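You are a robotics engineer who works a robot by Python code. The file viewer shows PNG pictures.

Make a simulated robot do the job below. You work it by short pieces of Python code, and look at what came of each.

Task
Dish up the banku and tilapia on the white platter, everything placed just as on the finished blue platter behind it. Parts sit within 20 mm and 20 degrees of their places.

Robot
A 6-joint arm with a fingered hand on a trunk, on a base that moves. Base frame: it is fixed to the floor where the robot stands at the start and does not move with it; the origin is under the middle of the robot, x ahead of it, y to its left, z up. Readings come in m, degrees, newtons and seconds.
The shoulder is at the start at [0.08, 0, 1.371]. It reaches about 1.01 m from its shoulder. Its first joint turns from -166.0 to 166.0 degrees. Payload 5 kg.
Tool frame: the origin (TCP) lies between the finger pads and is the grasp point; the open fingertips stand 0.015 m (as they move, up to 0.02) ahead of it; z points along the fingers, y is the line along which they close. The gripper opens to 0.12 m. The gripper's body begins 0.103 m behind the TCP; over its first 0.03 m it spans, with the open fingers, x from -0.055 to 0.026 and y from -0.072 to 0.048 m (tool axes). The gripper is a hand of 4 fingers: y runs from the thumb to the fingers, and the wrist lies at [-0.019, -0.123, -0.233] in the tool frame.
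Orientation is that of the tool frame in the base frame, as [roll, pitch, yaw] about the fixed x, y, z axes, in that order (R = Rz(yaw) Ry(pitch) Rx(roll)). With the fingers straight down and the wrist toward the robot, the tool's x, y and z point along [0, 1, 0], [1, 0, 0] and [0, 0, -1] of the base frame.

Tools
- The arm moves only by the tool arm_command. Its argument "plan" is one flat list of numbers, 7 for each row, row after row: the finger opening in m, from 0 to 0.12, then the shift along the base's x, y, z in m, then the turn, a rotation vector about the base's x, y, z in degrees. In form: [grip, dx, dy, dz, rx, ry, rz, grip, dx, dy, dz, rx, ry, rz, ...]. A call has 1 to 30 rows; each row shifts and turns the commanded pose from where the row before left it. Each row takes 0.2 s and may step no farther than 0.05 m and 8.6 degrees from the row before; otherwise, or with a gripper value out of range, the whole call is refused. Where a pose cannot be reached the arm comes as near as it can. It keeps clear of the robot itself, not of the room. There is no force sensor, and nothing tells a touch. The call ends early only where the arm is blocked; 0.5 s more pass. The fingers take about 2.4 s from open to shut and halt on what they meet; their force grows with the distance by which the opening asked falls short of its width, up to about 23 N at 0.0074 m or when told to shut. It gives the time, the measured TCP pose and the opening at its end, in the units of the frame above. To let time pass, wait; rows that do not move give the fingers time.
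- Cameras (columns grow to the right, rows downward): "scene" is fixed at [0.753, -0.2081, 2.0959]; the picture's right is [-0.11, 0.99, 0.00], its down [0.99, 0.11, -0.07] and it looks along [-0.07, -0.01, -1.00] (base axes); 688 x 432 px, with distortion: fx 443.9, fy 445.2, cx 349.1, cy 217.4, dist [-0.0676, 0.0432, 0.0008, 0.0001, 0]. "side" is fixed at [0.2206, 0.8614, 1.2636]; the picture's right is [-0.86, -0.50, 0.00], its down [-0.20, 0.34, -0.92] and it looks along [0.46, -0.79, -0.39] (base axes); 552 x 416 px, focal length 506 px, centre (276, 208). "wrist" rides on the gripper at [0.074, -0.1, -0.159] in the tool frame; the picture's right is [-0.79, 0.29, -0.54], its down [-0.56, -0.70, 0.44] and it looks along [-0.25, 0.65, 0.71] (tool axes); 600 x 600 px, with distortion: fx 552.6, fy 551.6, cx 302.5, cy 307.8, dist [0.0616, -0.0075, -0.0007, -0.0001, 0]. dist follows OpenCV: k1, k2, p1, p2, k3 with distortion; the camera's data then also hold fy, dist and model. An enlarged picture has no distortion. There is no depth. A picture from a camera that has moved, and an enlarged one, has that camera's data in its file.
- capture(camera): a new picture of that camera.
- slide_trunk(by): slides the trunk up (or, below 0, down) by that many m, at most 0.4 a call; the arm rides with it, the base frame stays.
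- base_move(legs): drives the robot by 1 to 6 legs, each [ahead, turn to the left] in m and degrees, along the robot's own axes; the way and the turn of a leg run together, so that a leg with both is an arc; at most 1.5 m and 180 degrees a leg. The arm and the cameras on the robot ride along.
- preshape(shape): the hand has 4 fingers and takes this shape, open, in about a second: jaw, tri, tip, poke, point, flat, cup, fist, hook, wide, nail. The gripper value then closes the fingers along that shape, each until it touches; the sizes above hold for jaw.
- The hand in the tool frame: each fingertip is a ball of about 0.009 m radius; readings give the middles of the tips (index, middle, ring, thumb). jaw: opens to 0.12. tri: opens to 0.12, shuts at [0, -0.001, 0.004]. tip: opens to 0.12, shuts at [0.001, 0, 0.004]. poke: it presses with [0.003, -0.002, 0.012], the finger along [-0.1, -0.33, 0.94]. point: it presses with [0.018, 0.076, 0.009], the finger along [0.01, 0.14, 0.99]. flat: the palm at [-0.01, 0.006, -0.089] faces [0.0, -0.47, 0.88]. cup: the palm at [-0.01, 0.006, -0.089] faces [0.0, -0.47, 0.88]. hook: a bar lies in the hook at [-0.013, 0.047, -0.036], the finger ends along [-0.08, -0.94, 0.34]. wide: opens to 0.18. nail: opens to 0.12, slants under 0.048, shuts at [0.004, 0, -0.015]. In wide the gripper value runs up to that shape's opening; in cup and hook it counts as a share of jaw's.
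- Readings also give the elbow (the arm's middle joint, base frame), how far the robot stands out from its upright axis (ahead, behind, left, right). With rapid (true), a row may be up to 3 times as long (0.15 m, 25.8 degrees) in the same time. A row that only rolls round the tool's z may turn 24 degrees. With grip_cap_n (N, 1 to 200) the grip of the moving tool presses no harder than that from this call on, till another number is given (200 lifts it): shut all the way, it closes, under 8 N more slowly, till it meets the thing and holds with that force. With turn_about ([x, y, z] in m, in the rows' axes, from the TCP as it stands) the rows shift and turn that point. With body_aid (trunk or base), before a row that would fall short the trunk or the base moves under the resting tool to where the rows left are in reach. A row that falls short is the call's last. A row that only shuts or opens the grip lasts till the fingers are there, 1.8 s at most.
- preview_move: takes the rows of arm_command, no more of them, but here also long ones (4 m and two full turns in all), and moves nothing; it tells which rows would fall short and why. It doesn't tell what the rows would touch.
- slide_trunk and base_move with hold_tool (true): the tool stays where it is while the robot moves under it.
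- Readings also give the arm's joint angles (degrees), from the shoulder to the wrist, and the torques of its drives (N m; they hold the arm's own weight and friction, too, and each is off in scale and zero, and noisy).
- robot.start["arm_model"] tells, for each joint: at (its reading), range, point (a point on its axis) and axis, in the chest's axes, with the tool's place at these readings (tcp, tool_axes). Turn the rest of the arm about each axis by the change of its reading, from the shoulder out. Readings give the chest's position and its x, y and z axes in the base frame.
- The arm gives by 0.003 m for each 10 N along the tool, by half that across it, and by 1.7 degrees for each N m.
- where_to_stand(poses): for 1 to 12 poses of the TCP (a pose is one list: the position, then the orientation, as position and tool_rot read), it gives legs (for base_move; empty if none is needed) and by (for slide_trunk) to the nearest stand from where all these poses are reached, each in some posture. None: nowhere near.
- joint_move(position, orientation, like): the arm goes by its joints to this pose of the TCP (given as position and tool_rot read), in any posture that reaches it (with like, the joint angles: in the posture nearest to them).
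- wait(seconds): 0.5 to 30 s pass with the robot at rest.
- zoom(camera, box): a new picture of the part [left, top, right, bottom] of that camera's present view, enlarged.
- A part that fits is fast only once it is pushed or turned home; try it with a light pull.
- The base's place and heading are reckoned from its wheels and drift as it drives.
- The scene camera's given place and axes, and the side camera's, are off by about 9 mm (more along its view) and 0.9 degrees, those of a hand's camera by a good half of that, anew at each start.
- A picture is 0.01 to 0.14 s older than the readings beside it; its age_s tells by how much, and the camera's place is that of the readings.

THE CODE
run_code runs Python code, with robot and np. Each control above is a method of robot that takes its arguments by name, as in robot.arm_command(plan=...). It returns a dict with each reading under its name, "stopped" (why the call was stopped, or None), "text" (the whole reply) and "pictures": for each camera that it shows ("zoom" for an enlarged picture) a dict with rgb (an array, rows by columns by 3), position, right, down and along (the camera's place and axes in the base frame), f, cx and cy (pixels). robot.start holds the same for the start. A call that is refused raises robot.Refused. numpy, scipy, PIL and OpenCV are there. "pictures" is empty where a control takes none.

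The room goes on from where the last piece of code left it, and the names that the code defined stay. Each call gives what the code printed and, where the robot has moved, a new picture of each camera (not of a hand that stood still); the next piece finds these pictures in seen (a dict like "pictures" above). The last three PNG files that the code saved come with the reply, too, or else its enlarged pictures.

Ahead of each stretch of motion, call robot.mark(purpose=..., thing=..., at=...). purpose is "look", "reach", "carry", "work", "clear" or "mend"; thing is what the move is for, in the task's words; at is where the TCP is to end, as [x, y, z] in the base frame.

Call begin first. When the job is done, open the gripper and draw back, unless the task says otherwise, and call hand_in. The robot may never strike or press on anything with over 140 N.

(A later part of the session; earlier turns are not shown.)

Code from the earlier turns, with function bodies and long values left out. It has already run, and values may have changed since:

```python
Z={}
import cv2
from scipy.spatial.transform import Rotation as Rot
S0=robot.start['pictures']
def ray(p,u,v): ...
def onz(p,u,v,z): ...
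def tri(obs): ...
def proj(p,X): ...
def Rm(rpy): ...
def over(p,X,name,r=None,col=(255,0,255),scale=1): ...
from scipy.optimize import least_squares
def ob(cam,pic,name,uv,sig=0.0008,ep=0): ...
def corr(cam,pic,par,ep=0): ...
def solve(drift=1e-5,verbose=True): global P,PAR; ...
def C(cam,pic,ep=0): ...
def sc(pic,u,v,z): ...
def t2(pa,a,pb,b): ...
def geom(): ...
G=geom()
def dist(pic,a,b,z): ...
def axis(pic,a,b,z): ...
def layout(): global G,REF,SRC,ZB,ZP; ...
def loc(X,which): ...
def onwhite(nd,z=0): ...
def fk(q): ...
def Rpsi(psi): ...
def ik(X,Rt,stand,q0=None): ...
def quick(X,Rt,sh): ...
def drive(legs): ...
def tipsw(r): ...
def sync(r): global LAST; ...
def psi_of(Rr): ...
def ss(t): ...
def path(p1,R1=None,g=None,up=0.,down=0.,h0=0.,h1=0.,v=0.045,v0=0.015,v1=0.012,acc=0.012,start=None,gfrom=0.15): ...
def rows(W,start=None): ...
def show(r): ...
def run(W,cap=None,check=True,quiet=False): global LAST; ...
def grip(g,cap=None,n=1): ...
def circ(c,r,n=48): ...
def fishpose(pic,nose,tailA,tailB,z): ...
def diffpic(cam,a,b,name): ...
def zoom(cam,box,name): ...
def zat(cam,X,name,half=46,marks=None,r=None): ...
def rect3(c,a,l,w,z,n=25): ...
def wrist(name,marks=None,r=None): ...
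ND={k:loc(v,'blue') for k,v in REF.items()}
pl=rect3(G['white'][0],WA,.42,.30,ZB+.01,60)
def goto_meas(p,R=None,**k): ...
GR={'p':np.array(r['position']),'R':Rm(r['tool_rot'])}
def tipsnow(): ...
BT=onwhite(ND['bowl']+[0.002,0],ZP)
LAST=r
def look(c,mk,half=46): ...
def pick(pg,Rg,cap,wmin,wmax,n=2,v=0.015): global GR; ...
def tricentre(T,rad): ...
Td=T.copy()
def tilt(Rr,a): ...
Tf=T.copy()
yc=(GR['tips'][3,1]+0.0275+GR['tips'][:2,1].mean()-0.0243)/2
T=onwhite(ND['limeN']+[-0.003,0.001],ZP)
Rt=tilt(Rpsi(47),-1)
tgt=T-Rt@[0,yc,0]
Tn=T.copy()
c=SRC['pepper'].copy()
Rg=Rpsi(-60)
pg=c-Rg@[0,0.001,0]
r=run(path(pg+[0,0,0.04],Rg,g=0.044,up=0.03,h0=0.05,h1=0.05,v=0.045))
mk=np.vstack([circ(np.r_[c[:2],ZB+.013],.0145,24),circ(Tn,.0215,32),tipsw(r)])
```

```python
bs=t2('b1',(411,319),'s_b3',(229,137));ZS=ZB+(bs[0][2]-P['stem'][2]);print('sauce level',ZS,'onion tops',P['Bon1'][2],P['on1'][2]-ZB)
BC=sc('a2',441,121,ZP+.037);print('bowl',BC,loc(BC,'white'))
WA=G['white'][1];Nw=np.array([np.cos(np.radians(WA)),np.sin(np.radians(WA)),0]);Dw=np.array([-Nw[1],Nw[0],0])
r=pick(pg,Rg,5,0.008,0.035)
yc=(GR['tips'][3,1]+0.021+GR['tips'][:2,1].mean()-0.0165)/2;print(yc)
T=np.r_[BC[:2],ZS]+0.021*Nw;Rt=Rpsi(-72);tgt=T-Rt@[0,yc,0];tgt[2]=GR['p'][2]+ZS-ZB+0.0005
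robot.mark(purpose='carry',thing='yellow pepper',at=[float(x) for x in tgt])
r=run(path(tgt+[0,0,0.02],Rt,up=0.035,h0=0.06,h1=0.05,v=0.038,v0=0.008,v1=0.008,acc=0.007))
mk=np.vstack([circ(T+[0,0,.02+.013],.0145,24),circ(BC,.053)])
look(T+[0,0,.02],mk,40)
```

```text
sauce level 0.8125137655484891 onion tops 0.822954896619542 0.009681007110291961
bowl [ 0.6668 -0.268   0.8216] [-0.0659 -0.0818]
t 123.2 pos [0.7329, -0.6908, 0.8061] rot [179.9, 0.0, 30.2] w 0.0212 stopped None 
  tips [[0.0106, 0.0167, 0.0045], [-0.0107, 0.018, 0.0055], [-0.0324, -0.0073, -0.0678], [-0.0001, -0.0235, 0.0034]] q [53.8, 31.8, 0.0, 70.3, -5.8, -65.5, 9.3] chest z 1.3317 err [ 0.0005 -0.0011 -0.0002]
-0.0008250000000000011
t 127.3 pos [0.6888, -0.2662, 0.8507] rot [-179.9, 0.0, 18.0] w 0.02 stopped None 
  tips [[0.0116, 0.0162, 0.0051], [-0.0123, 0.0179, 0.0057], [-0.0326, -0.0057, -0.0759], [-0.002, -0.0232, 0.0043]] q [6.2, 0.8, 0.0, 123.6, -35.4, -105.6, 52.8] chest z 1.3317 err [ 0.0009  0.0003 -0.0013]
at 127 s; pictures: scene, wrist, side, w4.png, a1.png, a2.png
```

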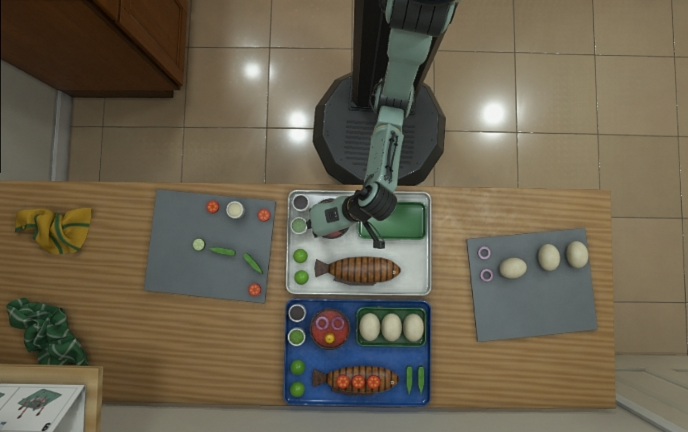

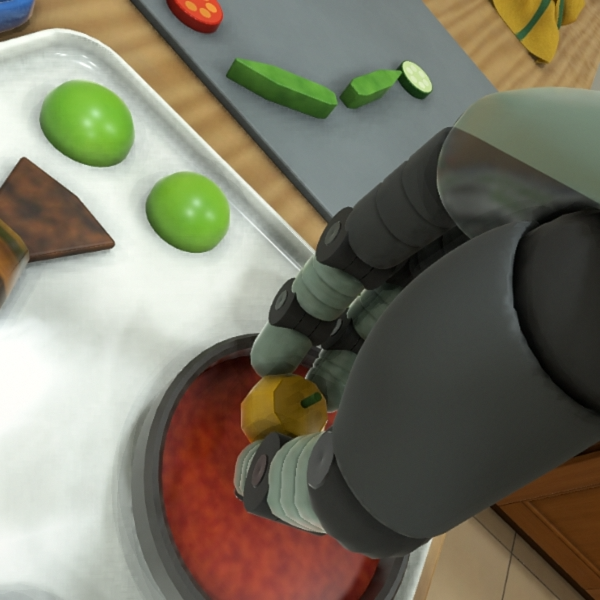

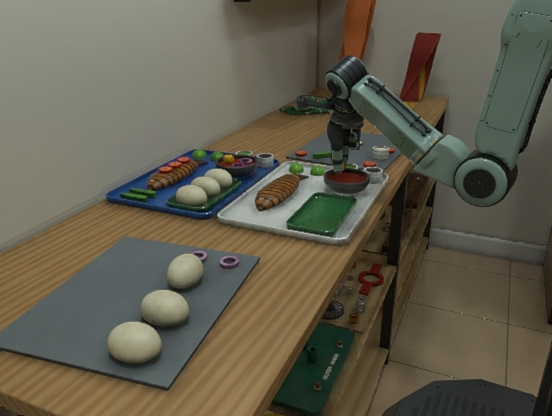

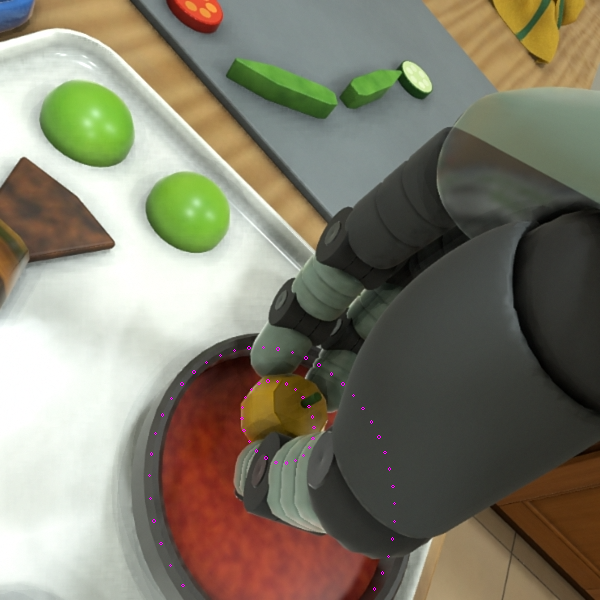

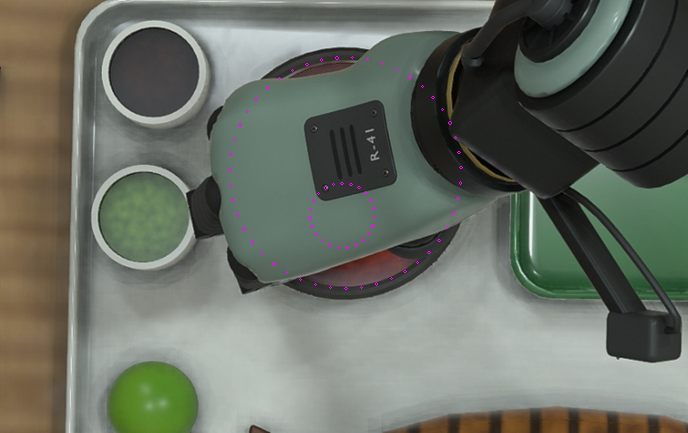

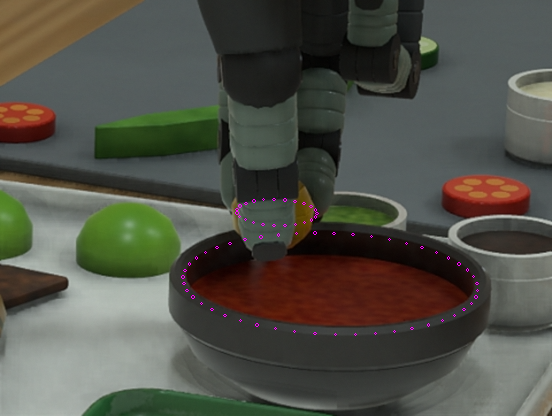

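```python
r=run(goto_meas(tgt+[-0.0005,0,0],Rt,v=0.01,v1=0.004))
robot.mark(purpose='clear',thing='yellow pepper',at=[float(tgt[0]),float(tgt[1]),0.87])
r=grip(0.034)
Tp=T.copy()
def blob(p,uv,kind):
    a=cv2.GaussianBlur(p['rgb'],(0,0),1).astype(int);R_,G_,B_=a[...,0],a[...,1],a[...,2]
    m={'banku':(R_-B_>8)&(G_-B_>8)&(G_>0.85*R_)&(R_>0.9*G_),'tom':(R_>1.25*G_)&(R_-B_>45)&(R_>110),'onion':(R_-G_>18)&(B_-G_>10)}[kind].astype(np.uint8)
    m=cv2.morphologyEx(m,cv2.MORPH_OPEN,np.ones((3,3)));cs,_=cv2.findContours(m,cv2.RETR_EXTERNAL,cv2.CHAIN_APPROX_NONE)
    cs=[c for c in cs if len(c)>30];c=max(cs,key=lambda c:cv2.pointPolygonTest(c,(float(uv[0]),float(uv[1])),True));return c[:,0].astype(float)+0.5
def ellres(x,cam,pts):
    c,abc,yaw=x[:3],x[3:6],x[6];Q=Rot.from_euler('z',yaw,degrees=True).as_matrix();o=[]
    for u,v in pts:
        p,d=ray(cam,u,v);p=Q.T@(p-c)/abc;d=Q.T@d/abc;d/=np.linalg.norm(d);o.append((np.linalg.norm(np.cross(p,d))-1)*0.03)
    return np.array(o)
zoom('scene',[460,220,610,350],'right2');zoom('side',[90,240,230,375],'sright2')
BK={}
for k,y0 in (('bA',96),('bB',10),('bC',10)):
    c1,c2=C('scene','right2'),C('side','sright2');X=SRC[k]
    p1=blob(c1,proj(c1,X)[0],'banku')[::4];p2=blob(c2,proj(c2,X)[0],'banku')[::6]
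    s=least_squares(lambda x:np.r_[ellres(x,c1,p1),ellres(x,c2,p2)],np.r_[X,.04,.03,.025,y0],loss='soft_l1',f_scale=0.0005,x_scale=[.01]*6+[10])
    BK[k]=s.x;print(k,s.x,s.x[2]-ZB,np.median(np.abs(s.fun)))
```

```text
t 128.2 pos [0.6881, -0.2676, 0.8317] rot [-179.8, 0.0, 18.0] w 0.02 stopped None 
  tips [[0.0116, 0.0162, 0.0051], [-0.0123, 0.0179, 0.0057], [-0.0326, -0.0057, -0.0759], [-0.002, -0.0232, 0.0043]] q [6.2, -0.5, 0.0, 121.5, -34.9, -102.9, 54.8] chest z 1.3317 err [ 0.0013 -0.0009 -0.0012]
t 129.9 pos [0.6879, -0.2666, 0.8342] rot [-179.9, -0.1, 18.0] w 0.0314 stopped None 
  tips [[0.0095, 0.0263, 0.0046], [-0.0119, 0.0254, 0.0048], [-0.0327, -0.0078, -0.0662], [0.0002, -0.0278, 0.0044]] q [6.2, -0.6, 0.0, 121.7, -34.9, -102.9, 54.8] chest z 1.3317 err [0.0011 0.0001 0.0013]
bA [  0.7425   0.2707   0.8088   0.0386   0.0292   0.0253 106.1448] 0.02167696403876951 0.00026761442048384317
bB [ 0.6989  0.3733  0.8085  0.0387  0.0295  0.0255 11.6604] 0.021356259242812814 0.00024277120063120384
bC [ 0.6805  0.457   0.8083  0.0386  0.0304  0.0258 11.4292] 0.02119275723388414 0.0003172325805960424
at 130 s; pictures: scene, wrist, side, right2.png, sright2.png
```

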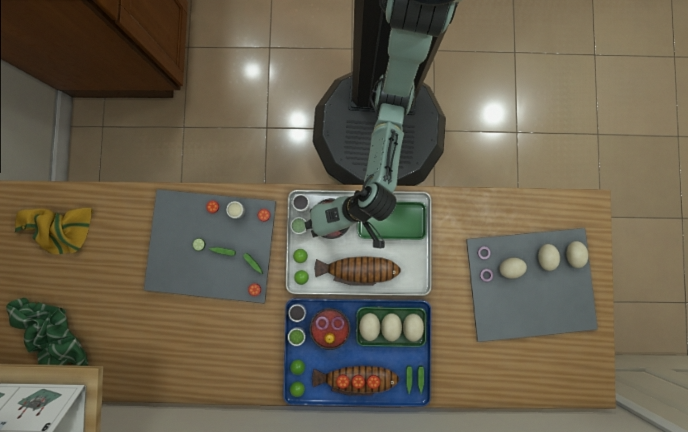

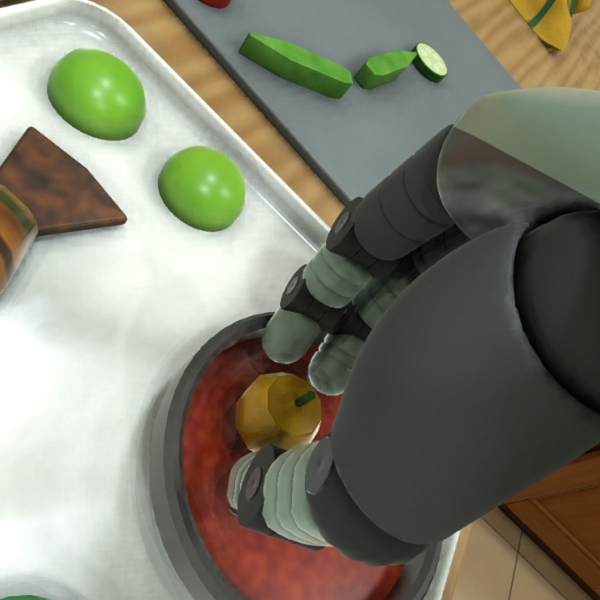

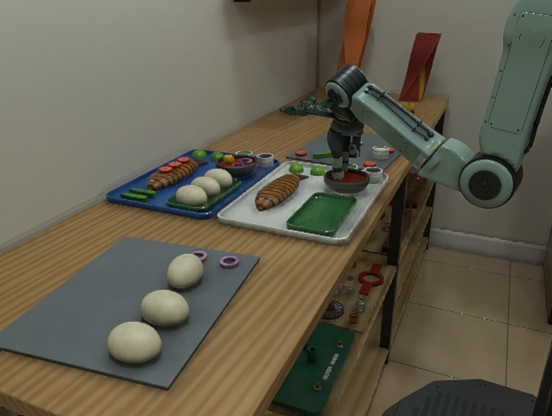

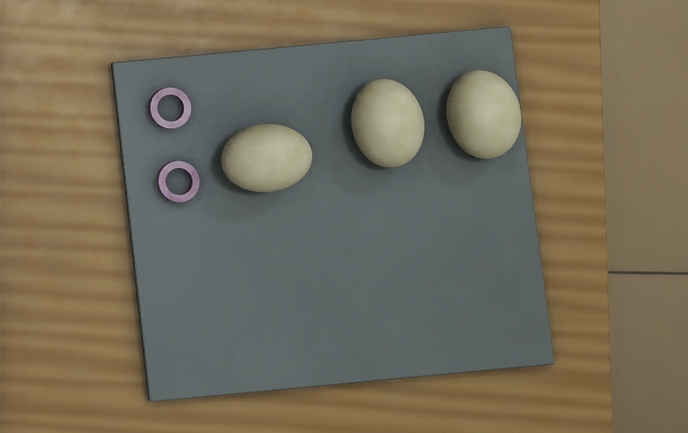

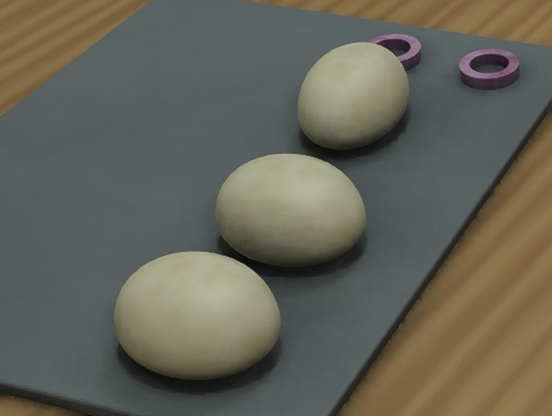

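```python
def banku_pose(k):
    x=BK[k];Rg=Rpsi(x[6]);pg=x[:3]-Rg@[0,0.001,0];pg[2]=0.8085+0.002+0.0042;return x,Rg,pg
def ell(c,yaw,a=.0387,b=.0295,n=36):
    t=np.linspace(0,2*np.pi,n);return np.array(c)+np.c_[a*np.cos(t),b*np.sin(t),0*t]@Rot.from_euler('z',yaw,degrees=True).as_matrix().T
x,Rg,pg=banku_pose('bB')
robot.mark(purpose='reach',thing='banku',at=[float(v) for v in pg])
r=run(path(pg+[0,0,0.045],Rg,g=0.094,up=0.03,h0=0.04,h1=0.07,gfrom=0.05))
mk=np.vstack([ell(x[:3],x[6]),tipsw(r)])
wrist('w4',mk);zat('side',x[:3]+[0,0,.02],'a1',80,mk)
p=zoom('scene',[280,185,440,285],'wp')
```

```text
t 134.2 pos [0.6999, 0.3718, 0.8587] rot [179.8, 0.1, 101.5] w 0.094 stopped None 
  tips [[0.0112, 0.0565, 0.0055], [-0.011, 0.0559, 0.005], [-0.0327, -0.0078, -0.0662], [0.0, -0.0568, 0.0026]] q [-54.9, 27.8, 0.0, 86.2, -25.8, -86.7, 41.1] chest z 1.3317 err [ 0.0019 -0.0013 -0.001 ]
at 134 s; pictures: scene, wrist, side, w4.png, a1.png, wp.png
```

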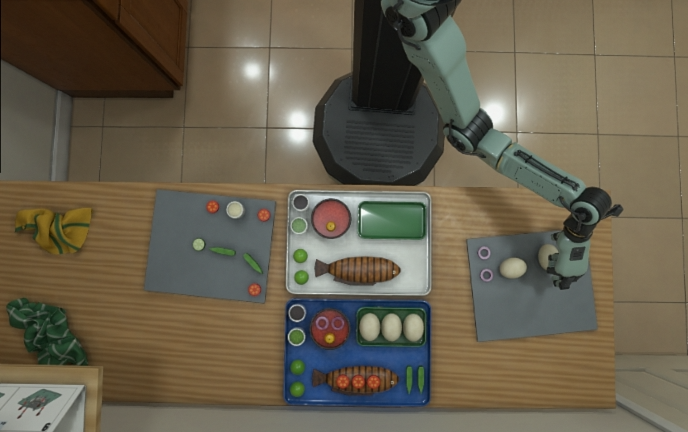

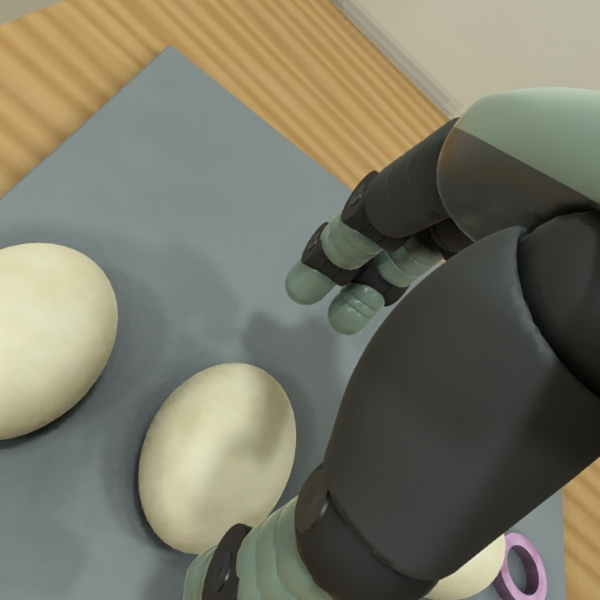

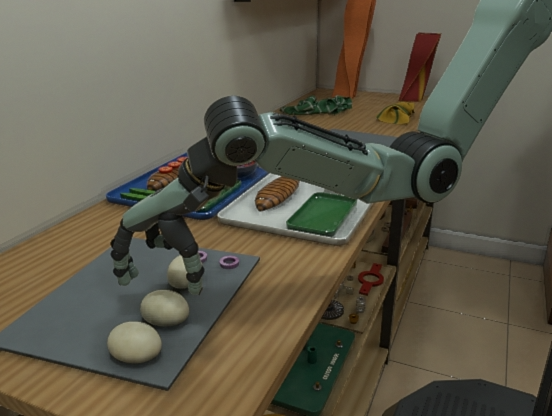

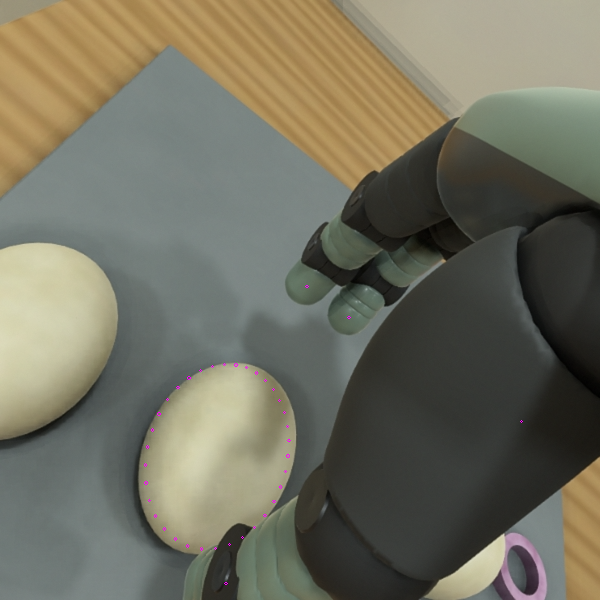

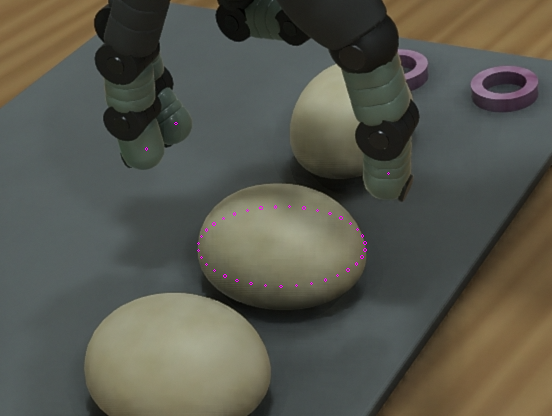

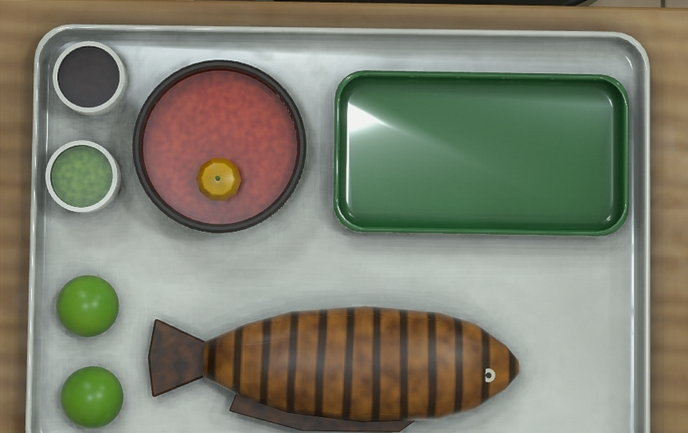

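```python
TC=sc('wp',481,153,ZP+.016);print('tray',TC,loc(TC,'white'),ND['tray'])
bb=t2('b2',(473,233),'s_b2',(433,243));print('model banku z',bb[0][2],t2('right',(388,123),'sright',(336,209))[0][2])
r=pick(pg,Rg,8,0.06,0.085)
def banku_inhand():
    p=robot.capture(camera='wrist')['pictures']['wrist'];cw=C('wrist',p,1)
    Pm,Rm_=np.array(LAST['position']),Rm(LAST['tool_rot']);X=Pm+Rm_@[0,0,0.006]
    pts=blob(p,proj(cw,X+Rm_@[0.01,0.01,0])[0],'banku')[::5]
    def f(x): return ellres(np.r_[Pm+Rm_@x[:3],.0387,.0295,.0255,psi_of(Rm_)+x[3]],cw,pts)
    s=least_squares(lambda x:np.r_[f(x),(x[2]-0.0062)*1.0],[0,0,0.006,0],loss='cauchy',f_scale=0.0004,x_scale=[.01]*3+[10])
    print('in hand',s.x,'inliers',np.mean(np.abs(f(s.x))<0.0006).round(2));return s.x
ih=banku_inhand()
T=np.r_[TC[:2],0]-0.002*Nw-0.0635*Dw;Rt=Rpsi(WA-np.clip(ih[3],-10,10));tgt=T-Rt@[ih[0],ih[1],0];tgt[2]=GR['p'][2]+0.002
robot.mark(purpose='carry',thing='banku',at=[float(v) for v in tgt])
r=run(path(tgt+[0,0,0.025],Rt,up=0.05,h0=0.04,h1=0.06,v=0.04,v0=0.008,v1=0.008,acc=0.007))
ih=banku_inhand()
mk=np.vstack([ell(np.r_[T[:2],0.8105+.025],WA),rect3(TC,WA,.2,.11,ZP+.016)])
look(np.r_[T[:2],0.82],mk,55)
```

```text
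tray [ 0.6483 -0.0926  0.8006] [-0.0649  0.0945] [-0.0745  0.0957]
model banku z 0.8094841654640028 0.8083123843134201
t 137.3 pos [0.6983, 0.3743, 0.8151] rot [179.8, 0.1, 101.5] w 0.071 stopped None 
  tips [[0.0112, 0.0418, 0.0054], [-0.011, 0.0442, 0.0047], [-0.0327, -0.0078, -0.0662], [-0.0002, -0.0473, 0.0049]] q [-55.1, 26.2, 0.0, 81.2, -26.2, -80.8, 44.2] chest z 1.3317 err [ 0.0017  0.0003 -0.0003]
in hand [ -0.0013   0.0041   0.0126 -12.8087] inliers 0.4
t 142.2 pos [0.6506, -0.1583, 0.8404] rot [-180.0, 0.0, 106.0] w 0.0663 stopped None 
  tips [[0.0112, 0.0418, 0.0054], [-0.0109, 0.0421, 0.0049], [-0.0331, -0.0053, -0.0782], [0.0, -0.045, 0.0026]] q [19.1, -11.9, 0.0, 134.2, 18.7, -89.9, -27.0] chest z 1.3317 err [ 0.0015 -0.0024 -0.0017]
in hand [ 0.0015 -0.0007  0.0061 -5.6152] inliers 0.54
at 142 s; pictures: scene, wrist, side, w4.png, a1.png, a2.png
```

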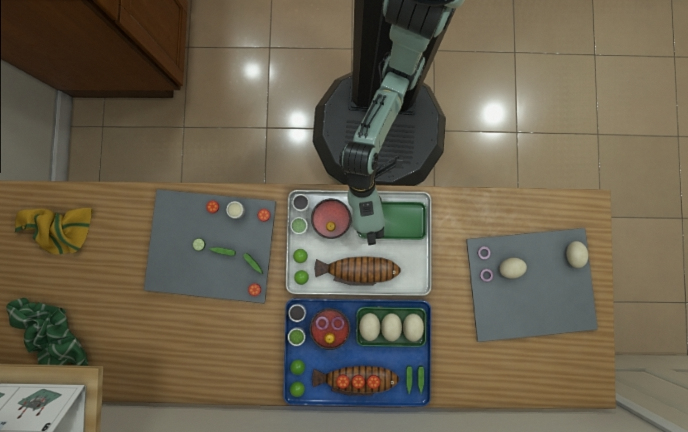

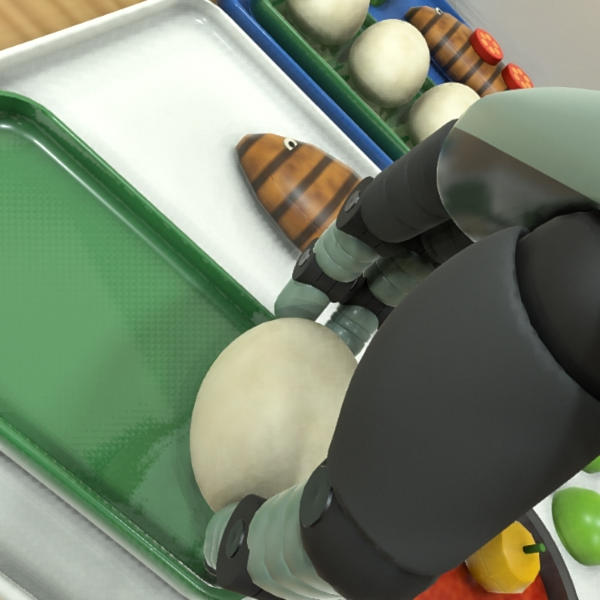

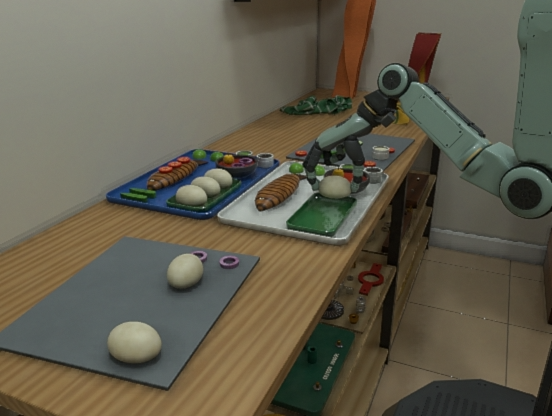

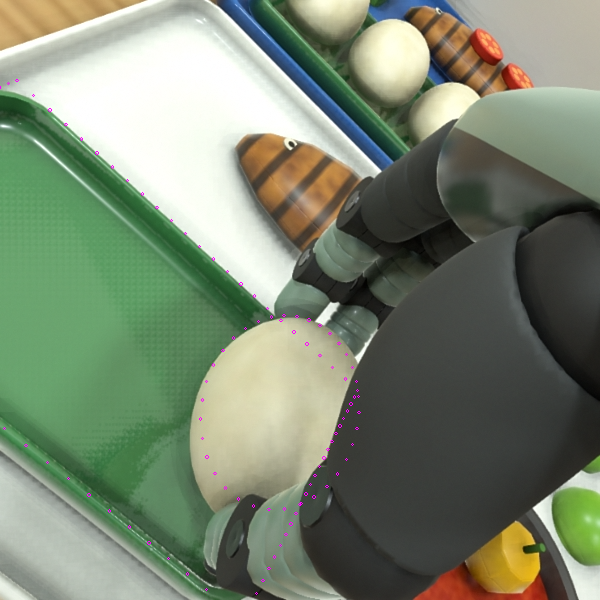

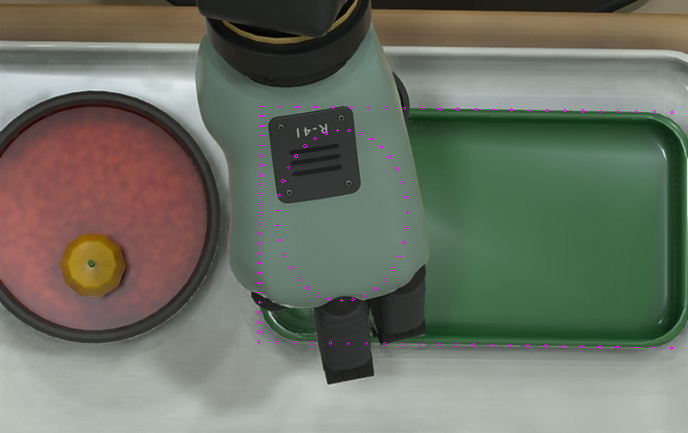

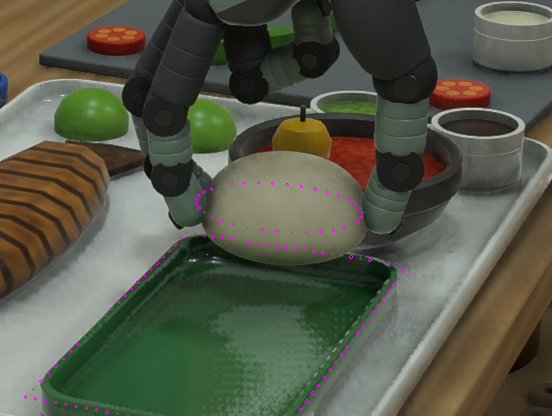

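```python
def edgepts(p,cam,x,n=40,span=14):
    """snap the predicted ellipsoid outline to the strongest nearby colour edge"""
    c,abc,yaw=x[:3],x[3:6],x[6];Q=Rot.from_euler('z',yaw,degrees=True).as_matrix()
    o=Q.T@(cam['position']-c)/abc;dd=np.linalg.norm(o);u=o/dd;e1=np.cross(u,[0,0,1.]);e1/=np.linalg.norm(e1);e2=np.cross(u,e1)
    t=np.linspace(0,2*np.pi,n,endpoint=False);S=u/dd+np.sqrt(1-1/dd**2)*(np.outer(np.cos(t),e1)+np.outer(np.sin(t),e2))
    return c+(S*abc)@Q.T
Pm,Rm_=np.array(LAST['position']),Rm(LAST['tool_rot'])
cw,cs=C('wrist','w4',1),C('side','a2')
pw=[(290,317),(255,326),(222,352),(200,390),(190,432),(195,470),(210,505),(325,325),(350,352)]
ps=[(280,151),(240,158),(212,180),(220,245),(250,261),(290,266),(330,259),(356,243),(348,172),(320,156)]
def f(x,use=1):
    e=np.r_[Pm+Rm_@x[:3],.0387,.0295,.0255,psi_of(Rm_)+x[3]];return np.r_[ellres(e,cw,pw),use*ellres(e,cs,ps)]
for use in (1,0):
    s=least_squares(lambda x:np.r_[f(x,use),(x[2]-.0062)*(1-use)],[0,0,.006,0],x_scale=[.01]*3+[10]);print(s.x,np.abs(s.fun).max())
for yy in (-6,0,6):
    s=least_squares(lambda x:f(np.r_[x,yy]),[0,0,.006]);print(yy,s.x,np.sqrt(np.mean(s.fun**2)))
```

```text
[ 0.0019 -0.0007  0.0054 -3.0143] 0.0015534733504973008
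[ 0.0018 -0.0012  0.006  -2.7548] 0.0006693529783018936
-6 [ 0.0019 -0.0005  0.0054] 0.0007320411555790288
0 [ 0.0019 -0.0009  0.0054] 0.0007332679838574079
6 [ 0.0018 -0.0013  0.0054] 0.0009236171022526796
at 142 s; pictures: none, as the robot has not moved
```

```python
Rt=Rpsi(WA+2);tgt=T-Rt@[0.0018,-0.001,0];tgt[2]=GR['p'][2]+0.0015
r=run(goto_meas(tgt,Rt,down=0.01,v=0.012,v1=0.005))
robot.mark(purpose='clear',thing='banku',at=[float(tgt[0]),float(tgt[1]),0.86])
r=grip(0.086)
T1=T.copy()
x,Rg,pg=banku_pose('bC')
robot.mark(purpose='reach',thing='second banku',at=[float(v) for v in pg])
r=run(path(pg+[0,0,0.045],Rg,g=0.094,up=0.04,h0=0.04,h1=0.05))
mk=np.vstack([ell(x[:3],x[6]),tipsw(r)])
wrist('w4',mk);zat('side',x[:3]+[0,0,.02],'a1',80,mk)
p=zoom('scene',[340,185,440,250],'wp');over(C('scene',p),ell(np.r_[T1[:2],.8098],WA),'wp')
```

```text
t 143.2 pos [0.654, -0.1568, 0.8179] rot [-179.7, 0.0, 98.3] w 0.067 stopped None 
  tips [[0.0112, 0.0418, 0.0054], [-0.0109, 0.0421, 0.0049], [-0.0331, -0.0053, -0.0782], [0.0, -0.0446, 0.0046]] q [15.7, -14.0, 0.0, 131.7, 12.7, -83.1, -19.1] chest z 1.3317 err [ 0.0005 -0.0009  0.0001]
t 144.9 pos [0.6536, -0.1564, 0.8177] rot [-179.9, 0.0, 98.4] w 0.0848 stopped None 
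  tips [[0.0104, 0.0523, 0.0049], [-0.0106, 0.0514, 0.0035], [-0.0326, -0.0099, -0.0664], [0.0003, -0.054, 0.0032]] q [15.8, -14.2, 0.0, 131.9, 12.8, -83.0, -19.1] chest z 1.3317 err [ 0.0001 -0.0005 -0.0001]
t 149.2 pos [0.6805, 0.4552, 0.8603] rot [-179.7, 0.2, 101.3] w 0.0918 stopped None 
  tips [[0.0118, 0.0553, 0.0051], [-0.0113, 0.0548, 0.0047], [-0.0322, -0.0085, -0.0654], [0.0004, -0.057, 0.0032]] q [-60.5, 37.5, 0.0, 69.3, -28.3, -83.1, 49.2] chest z 1.3317 err [ 0.001  -0.0016  0.0006]
at 149 s; pictures: scene, wrist, side, w4.png, a1.png, wp.png
```

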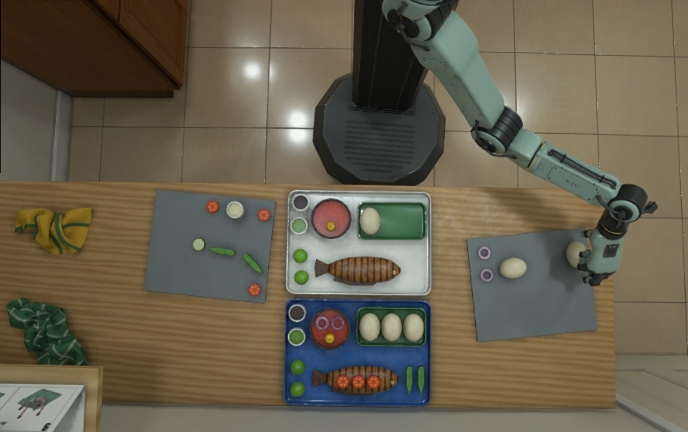

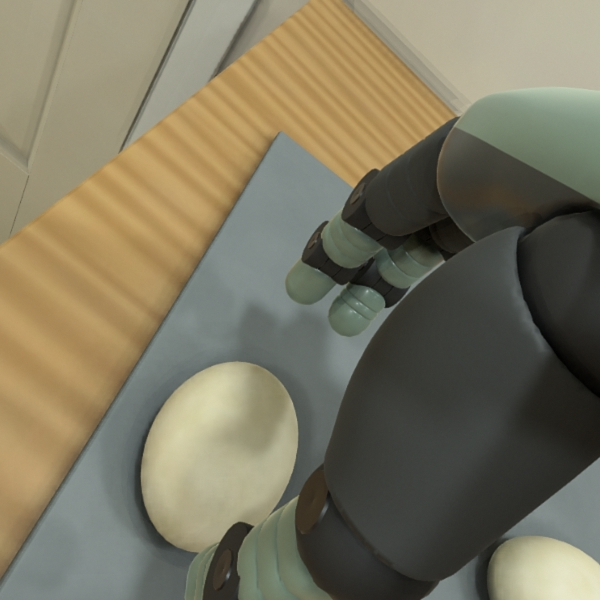

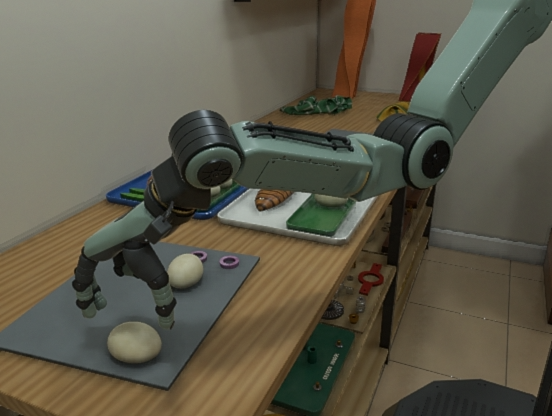

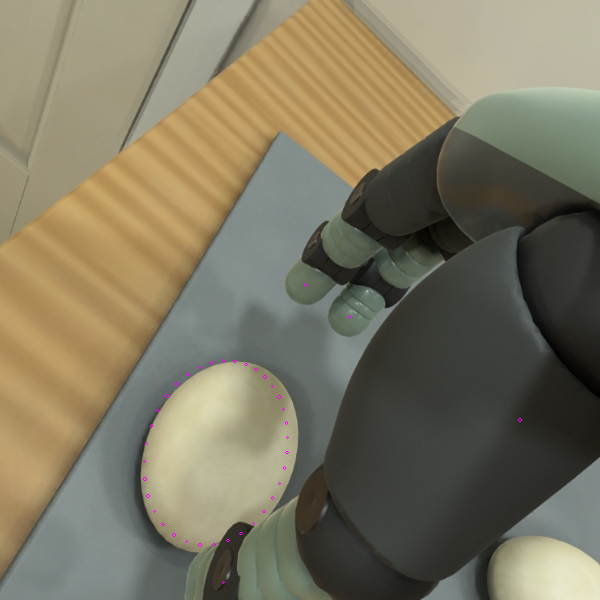

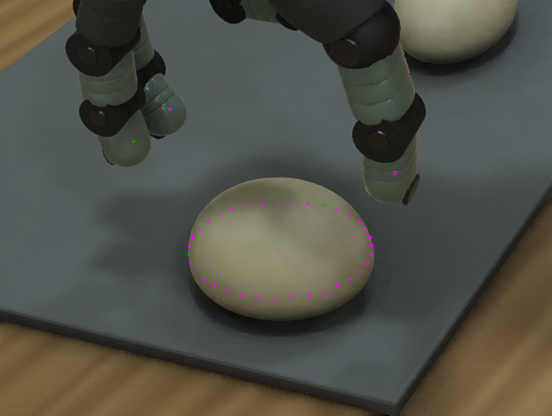

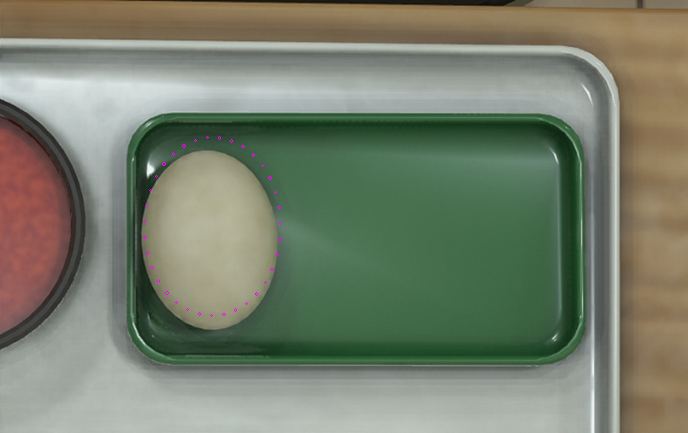

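```python
r=pick(pg+[0,0.0,0],Rg,8,0.06,0.085)
T=np.r_[TC[:2],0]-0.003*Nw+0.0005*Dw;Rt=Rpsi(WA+1);tgt=T-Rt@[0.001,0.004,0];tgt[2]=GR['p'][2]+0.0015
robot.mark(purpose='carry',thing='second banku',at=[float(v) for v in tgt])
r=run(path(tgt+[0,0,0.045],Rt,up=0.05,h0=0.04,h1=0.04,v=0.04,v0=0.008,v1=0.008,acc=0.007))
mk=np.vstack([edgepts(None,C('side',S0['side']),np.r_[T[:2],0.8098+.045,.0387,.0295,.0255,WA])])
zat('side',np.r_[T[:2],0.84],'a2',55,mk)
pw_=robot.capture(camera='wrist')['pictures']['wrist'];Z['w4']=pw_;cw=C('wrist',pw_,1)
over(cw,np.vstack([edgepts(None,cw,np.r_[T[:2],0.8098+.045,.0387,.0295,.0255,WA]),rect3(TC,WA,.2,.11,ZP+.016)]),'w4')
```

```text
t 152.0 pos [0.679, 0.4571, 0.8144] rot [-179.7, 0.1, 101.4] w 0.0679 stopped None 
  tips [[0.0114, 0.0442, 0.005], [-0.0105, 0.0438, 0.0052], [-0.0329, -0.0075, -0.0695], [0.0013, -0.0434, 0.0046]] q [-60.7, 36.5, 0.0, 63.4, -28.9, -77.0, 52.7] chest z 1.3317 err [ 0.0002 -0.0008  0.0001]
t 156.9 pos [0.6435, -0.0943, 0.8596] rot [-179.9, 0.2, 97.1] w 0.0671 stopped None 
  tips [[0.0108, 0.0434, 0.0052], [-0.012, 0.044, 0.005], [-0.0342, -0.0051, -0.0774], [0.0003, -0.0439, 0.0025]] q [0.9, -14.0, 0.0, 139.7, 3.1, -89.0, -4.5] chest z 1.3317 err [ 0.002  -0.0003 -0.0013]
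at 157 s; pictures: scene, wrist, side, a2.png, w4.png
```

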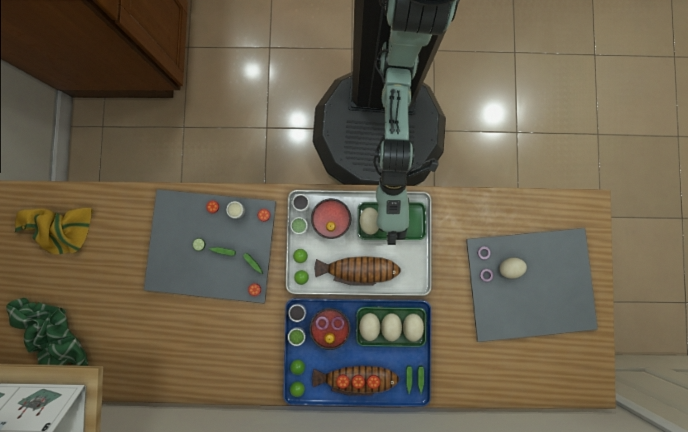

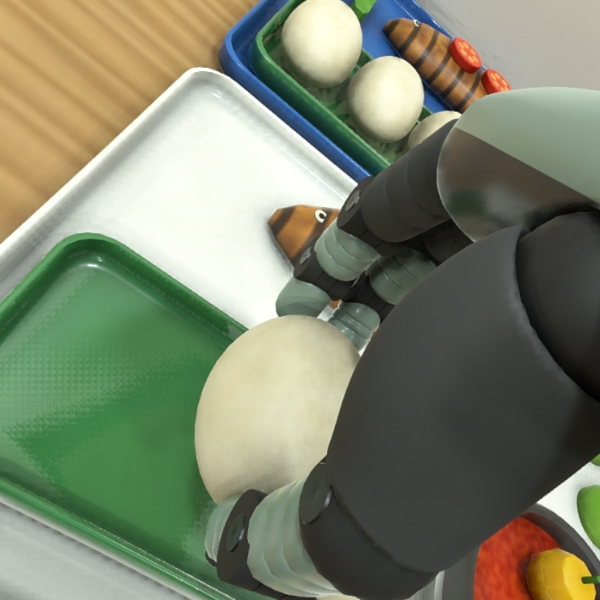

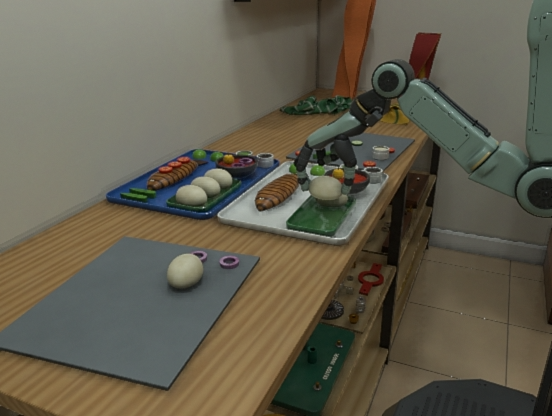

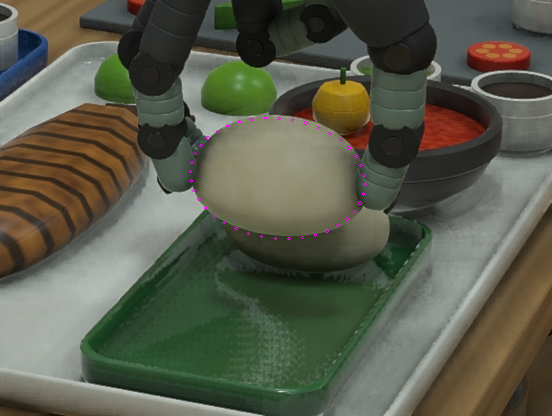

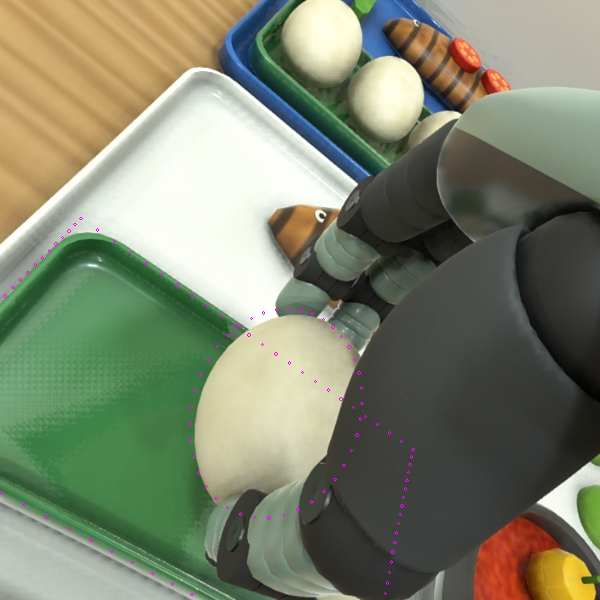

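```python
r=run(path(tgt+[0,0,0.0008],Rt,v=0.015,v1=0.005))
robot.mark(purpose='clear',thing='second banku',at=[float(tgt[0]),float(tgt[1]),0.86])
r=grip(0.086)
T2=T.copy()
x,Rg,pg=banku_pose('bA')
robot.mark(purpose='reach',thing='third banku',at=[float(v) for v in pg])
r=run(path(pg+[0,0,0.045],Rg,g=0.094,up=0.04,h0=0.03,h1=0.04))
mk=np.vstack([ell(x[:3],x[6]),tipsw(r)])
wrist('w4',mk);zat('side',x[:3]+[0,0,.02],'a1',80,mk)
p=zoom('scene',[340,185,440,250],'wp');over(C('scene',p),ell(np.r_[T2[:2],.8098],WA),'wp')
```

```text
t 158.2 pos [0.6423, -0.095, 0.8188] rot [-179.7, 0.2, 97.1] w 0.0678 stopped None 
  tips [[0.0125, 0.0432, 0.0048], [-0.012, 0.044, 0.005], [-0.0342, -0.0051, -0.0774], [-0.0011, -0.0426, 0.0039]] q [0.9, -17.0, 0.0, 134.2, 3.1, -80.6, -4.9] chest z 1.3318 err [ 0.0008 -0.001   0.0021]
t 159.8 pos [0.6422, -0.0944, 0.8163] rot [-179.9, 0.2, 97.1] w 0.0875 stopped None 
  tips [[0.0116, 0.0523, 0.0052], [-0.0127, 0.0526, 0.0053], [-0.0327, -0.0076, -0.0658], [-0.0007, -0.0541, 0.0039]] q [0.9, -17.2, 0.0, 134.1, 3.1, -80.1, -5.0] chest z 1.3317 err [ 0.0007 -0.0004 -0.0004]
t 163.7 pos [0.7424, 0.27, 0.8593] rot [-179.9, 0.1, -163.9] w 0.0957 stopped None 
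  tips [[0.0109, 0.0561, 0.005], [-0.0109, 0.0562, 0.0052], [-0.0328, -0.0082, -0.0649], [-0.0003, -0.0568, 0.0039]] q [-27.3, 33.0, 0.0, 77.3, 36.1, -98.1, -67.0] chest z 1.3317 err [-0.0004  0.0003 -0.0004]
at 164 s; pictures: scene, wrist, side, w4.png, a1.png, wp.png
```

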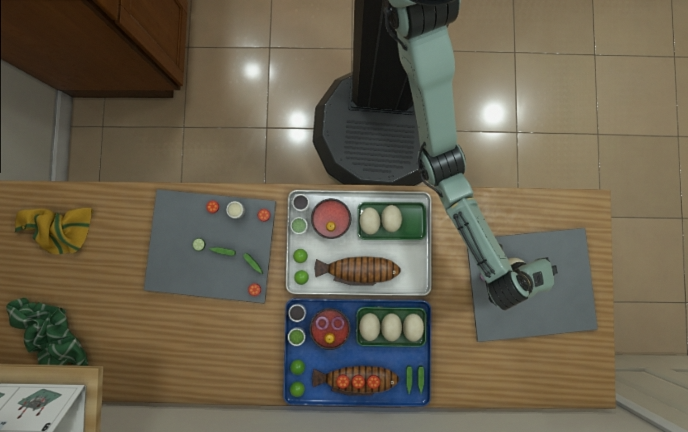

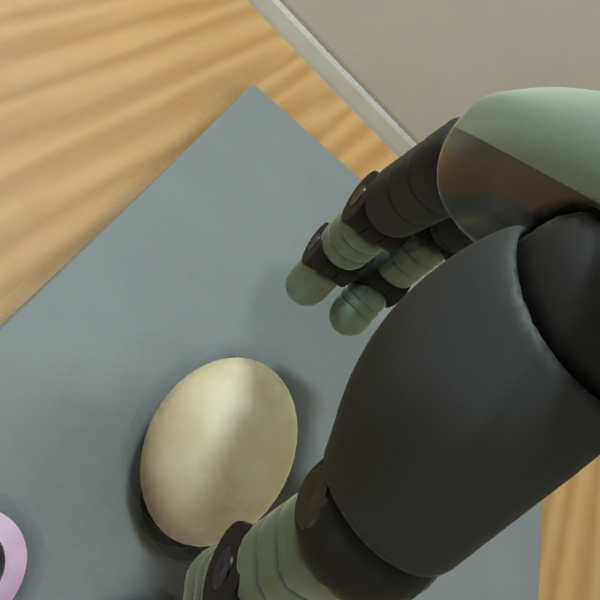

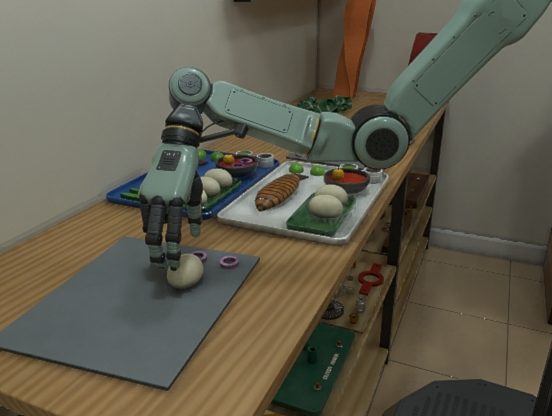

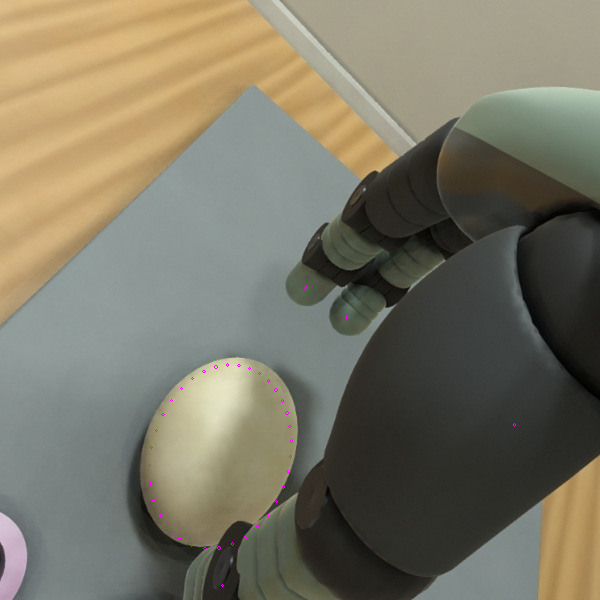

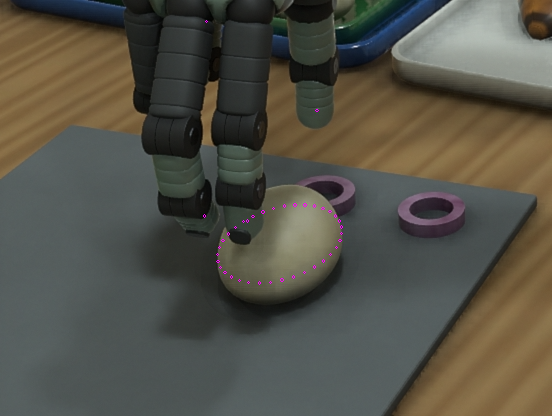

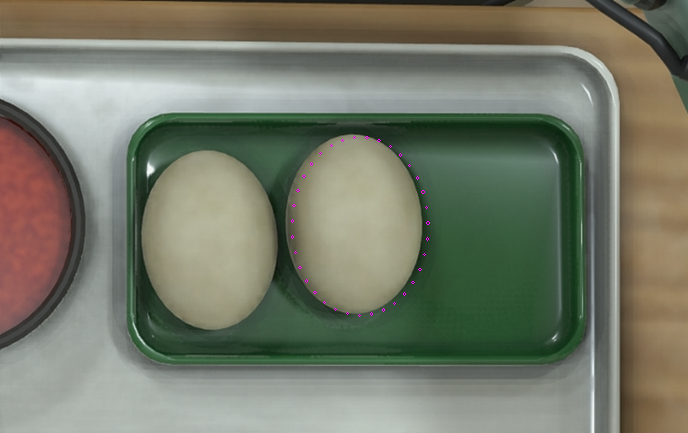

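```python
r=pick(pg+Rg@[0,0.001,0],Rg,8,0.06,0.085)
T=np.r_[TC[:2],0]-0.003*Nw+0.063*Dw;Rt=Rpsi(WA+1);tgt=T-Rt@[0.000,0.003,0];tgt[2]=GR['p'][2]+0.0015
robot.mark(purpose='carry',thing='third banku',at=[float(v) for v in tgt])
r=run(path(tgt+[0,0,0.035],Rt,up=0.035,h0=0.03,h1=0.04,v=0.04,v0=0.008,v1=0.008,acc=0.007))
E=np.r_[T[:2],0.8098+.035,.0387,.0295,.0255,WA]
zat('side',np.r_[T[:2],0.84],'a2',55,edgepts(None,C('side',S0['side']),E))
pw_=robot.capture(camera='wrist')['pictures']['wrist'];Z['w4']=pw_;cw=C('wrist',pw_,1)
over(cw,np.vstack([edgepts(None,cw,E),rect3(TC,WA,.2,.11,ZP+.016)]),'w4')
```

```text
t 166.6 pos [0.743, 0.27, 0.8142] rot [-179.9, 0.2, -164.0] w 0.0691 stopped None 
  tips [[0.0111, 0.0431, 0.0055], [-0.012, 0.0421, 0.004], [-0.0328, -0.0078, -0.065], [0.0, -0.0459, 0.0042]] q [-27.3, 31.8, 0.0, 71.7, 35.7, -92.6, -71.0] chest z 1.3317 err [ 0.0002 -0.0005 -0.0008]
t 171.1 pos [0.6363, -0.0308, 0.8489] rot [-179.9, 0.2, 97.1] w 0.0659 stopped None 
  tips [[0.0111, 0.0431, 0.0055], [-0.0115, 0.0403, 0.0036], [-0.0326, -0.0054, -0.0778], [-0.0013, -0.0443, 0.0043]] q [-14.2, -14.4, 0.0, 137.9, -6.0, -87.0, 8.0] chest z 1.3317 err [ 0.0008 -0.0001 -0.0018]
at 171 s; pictures: scene, wrist, side, a2.png, w4.png
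```

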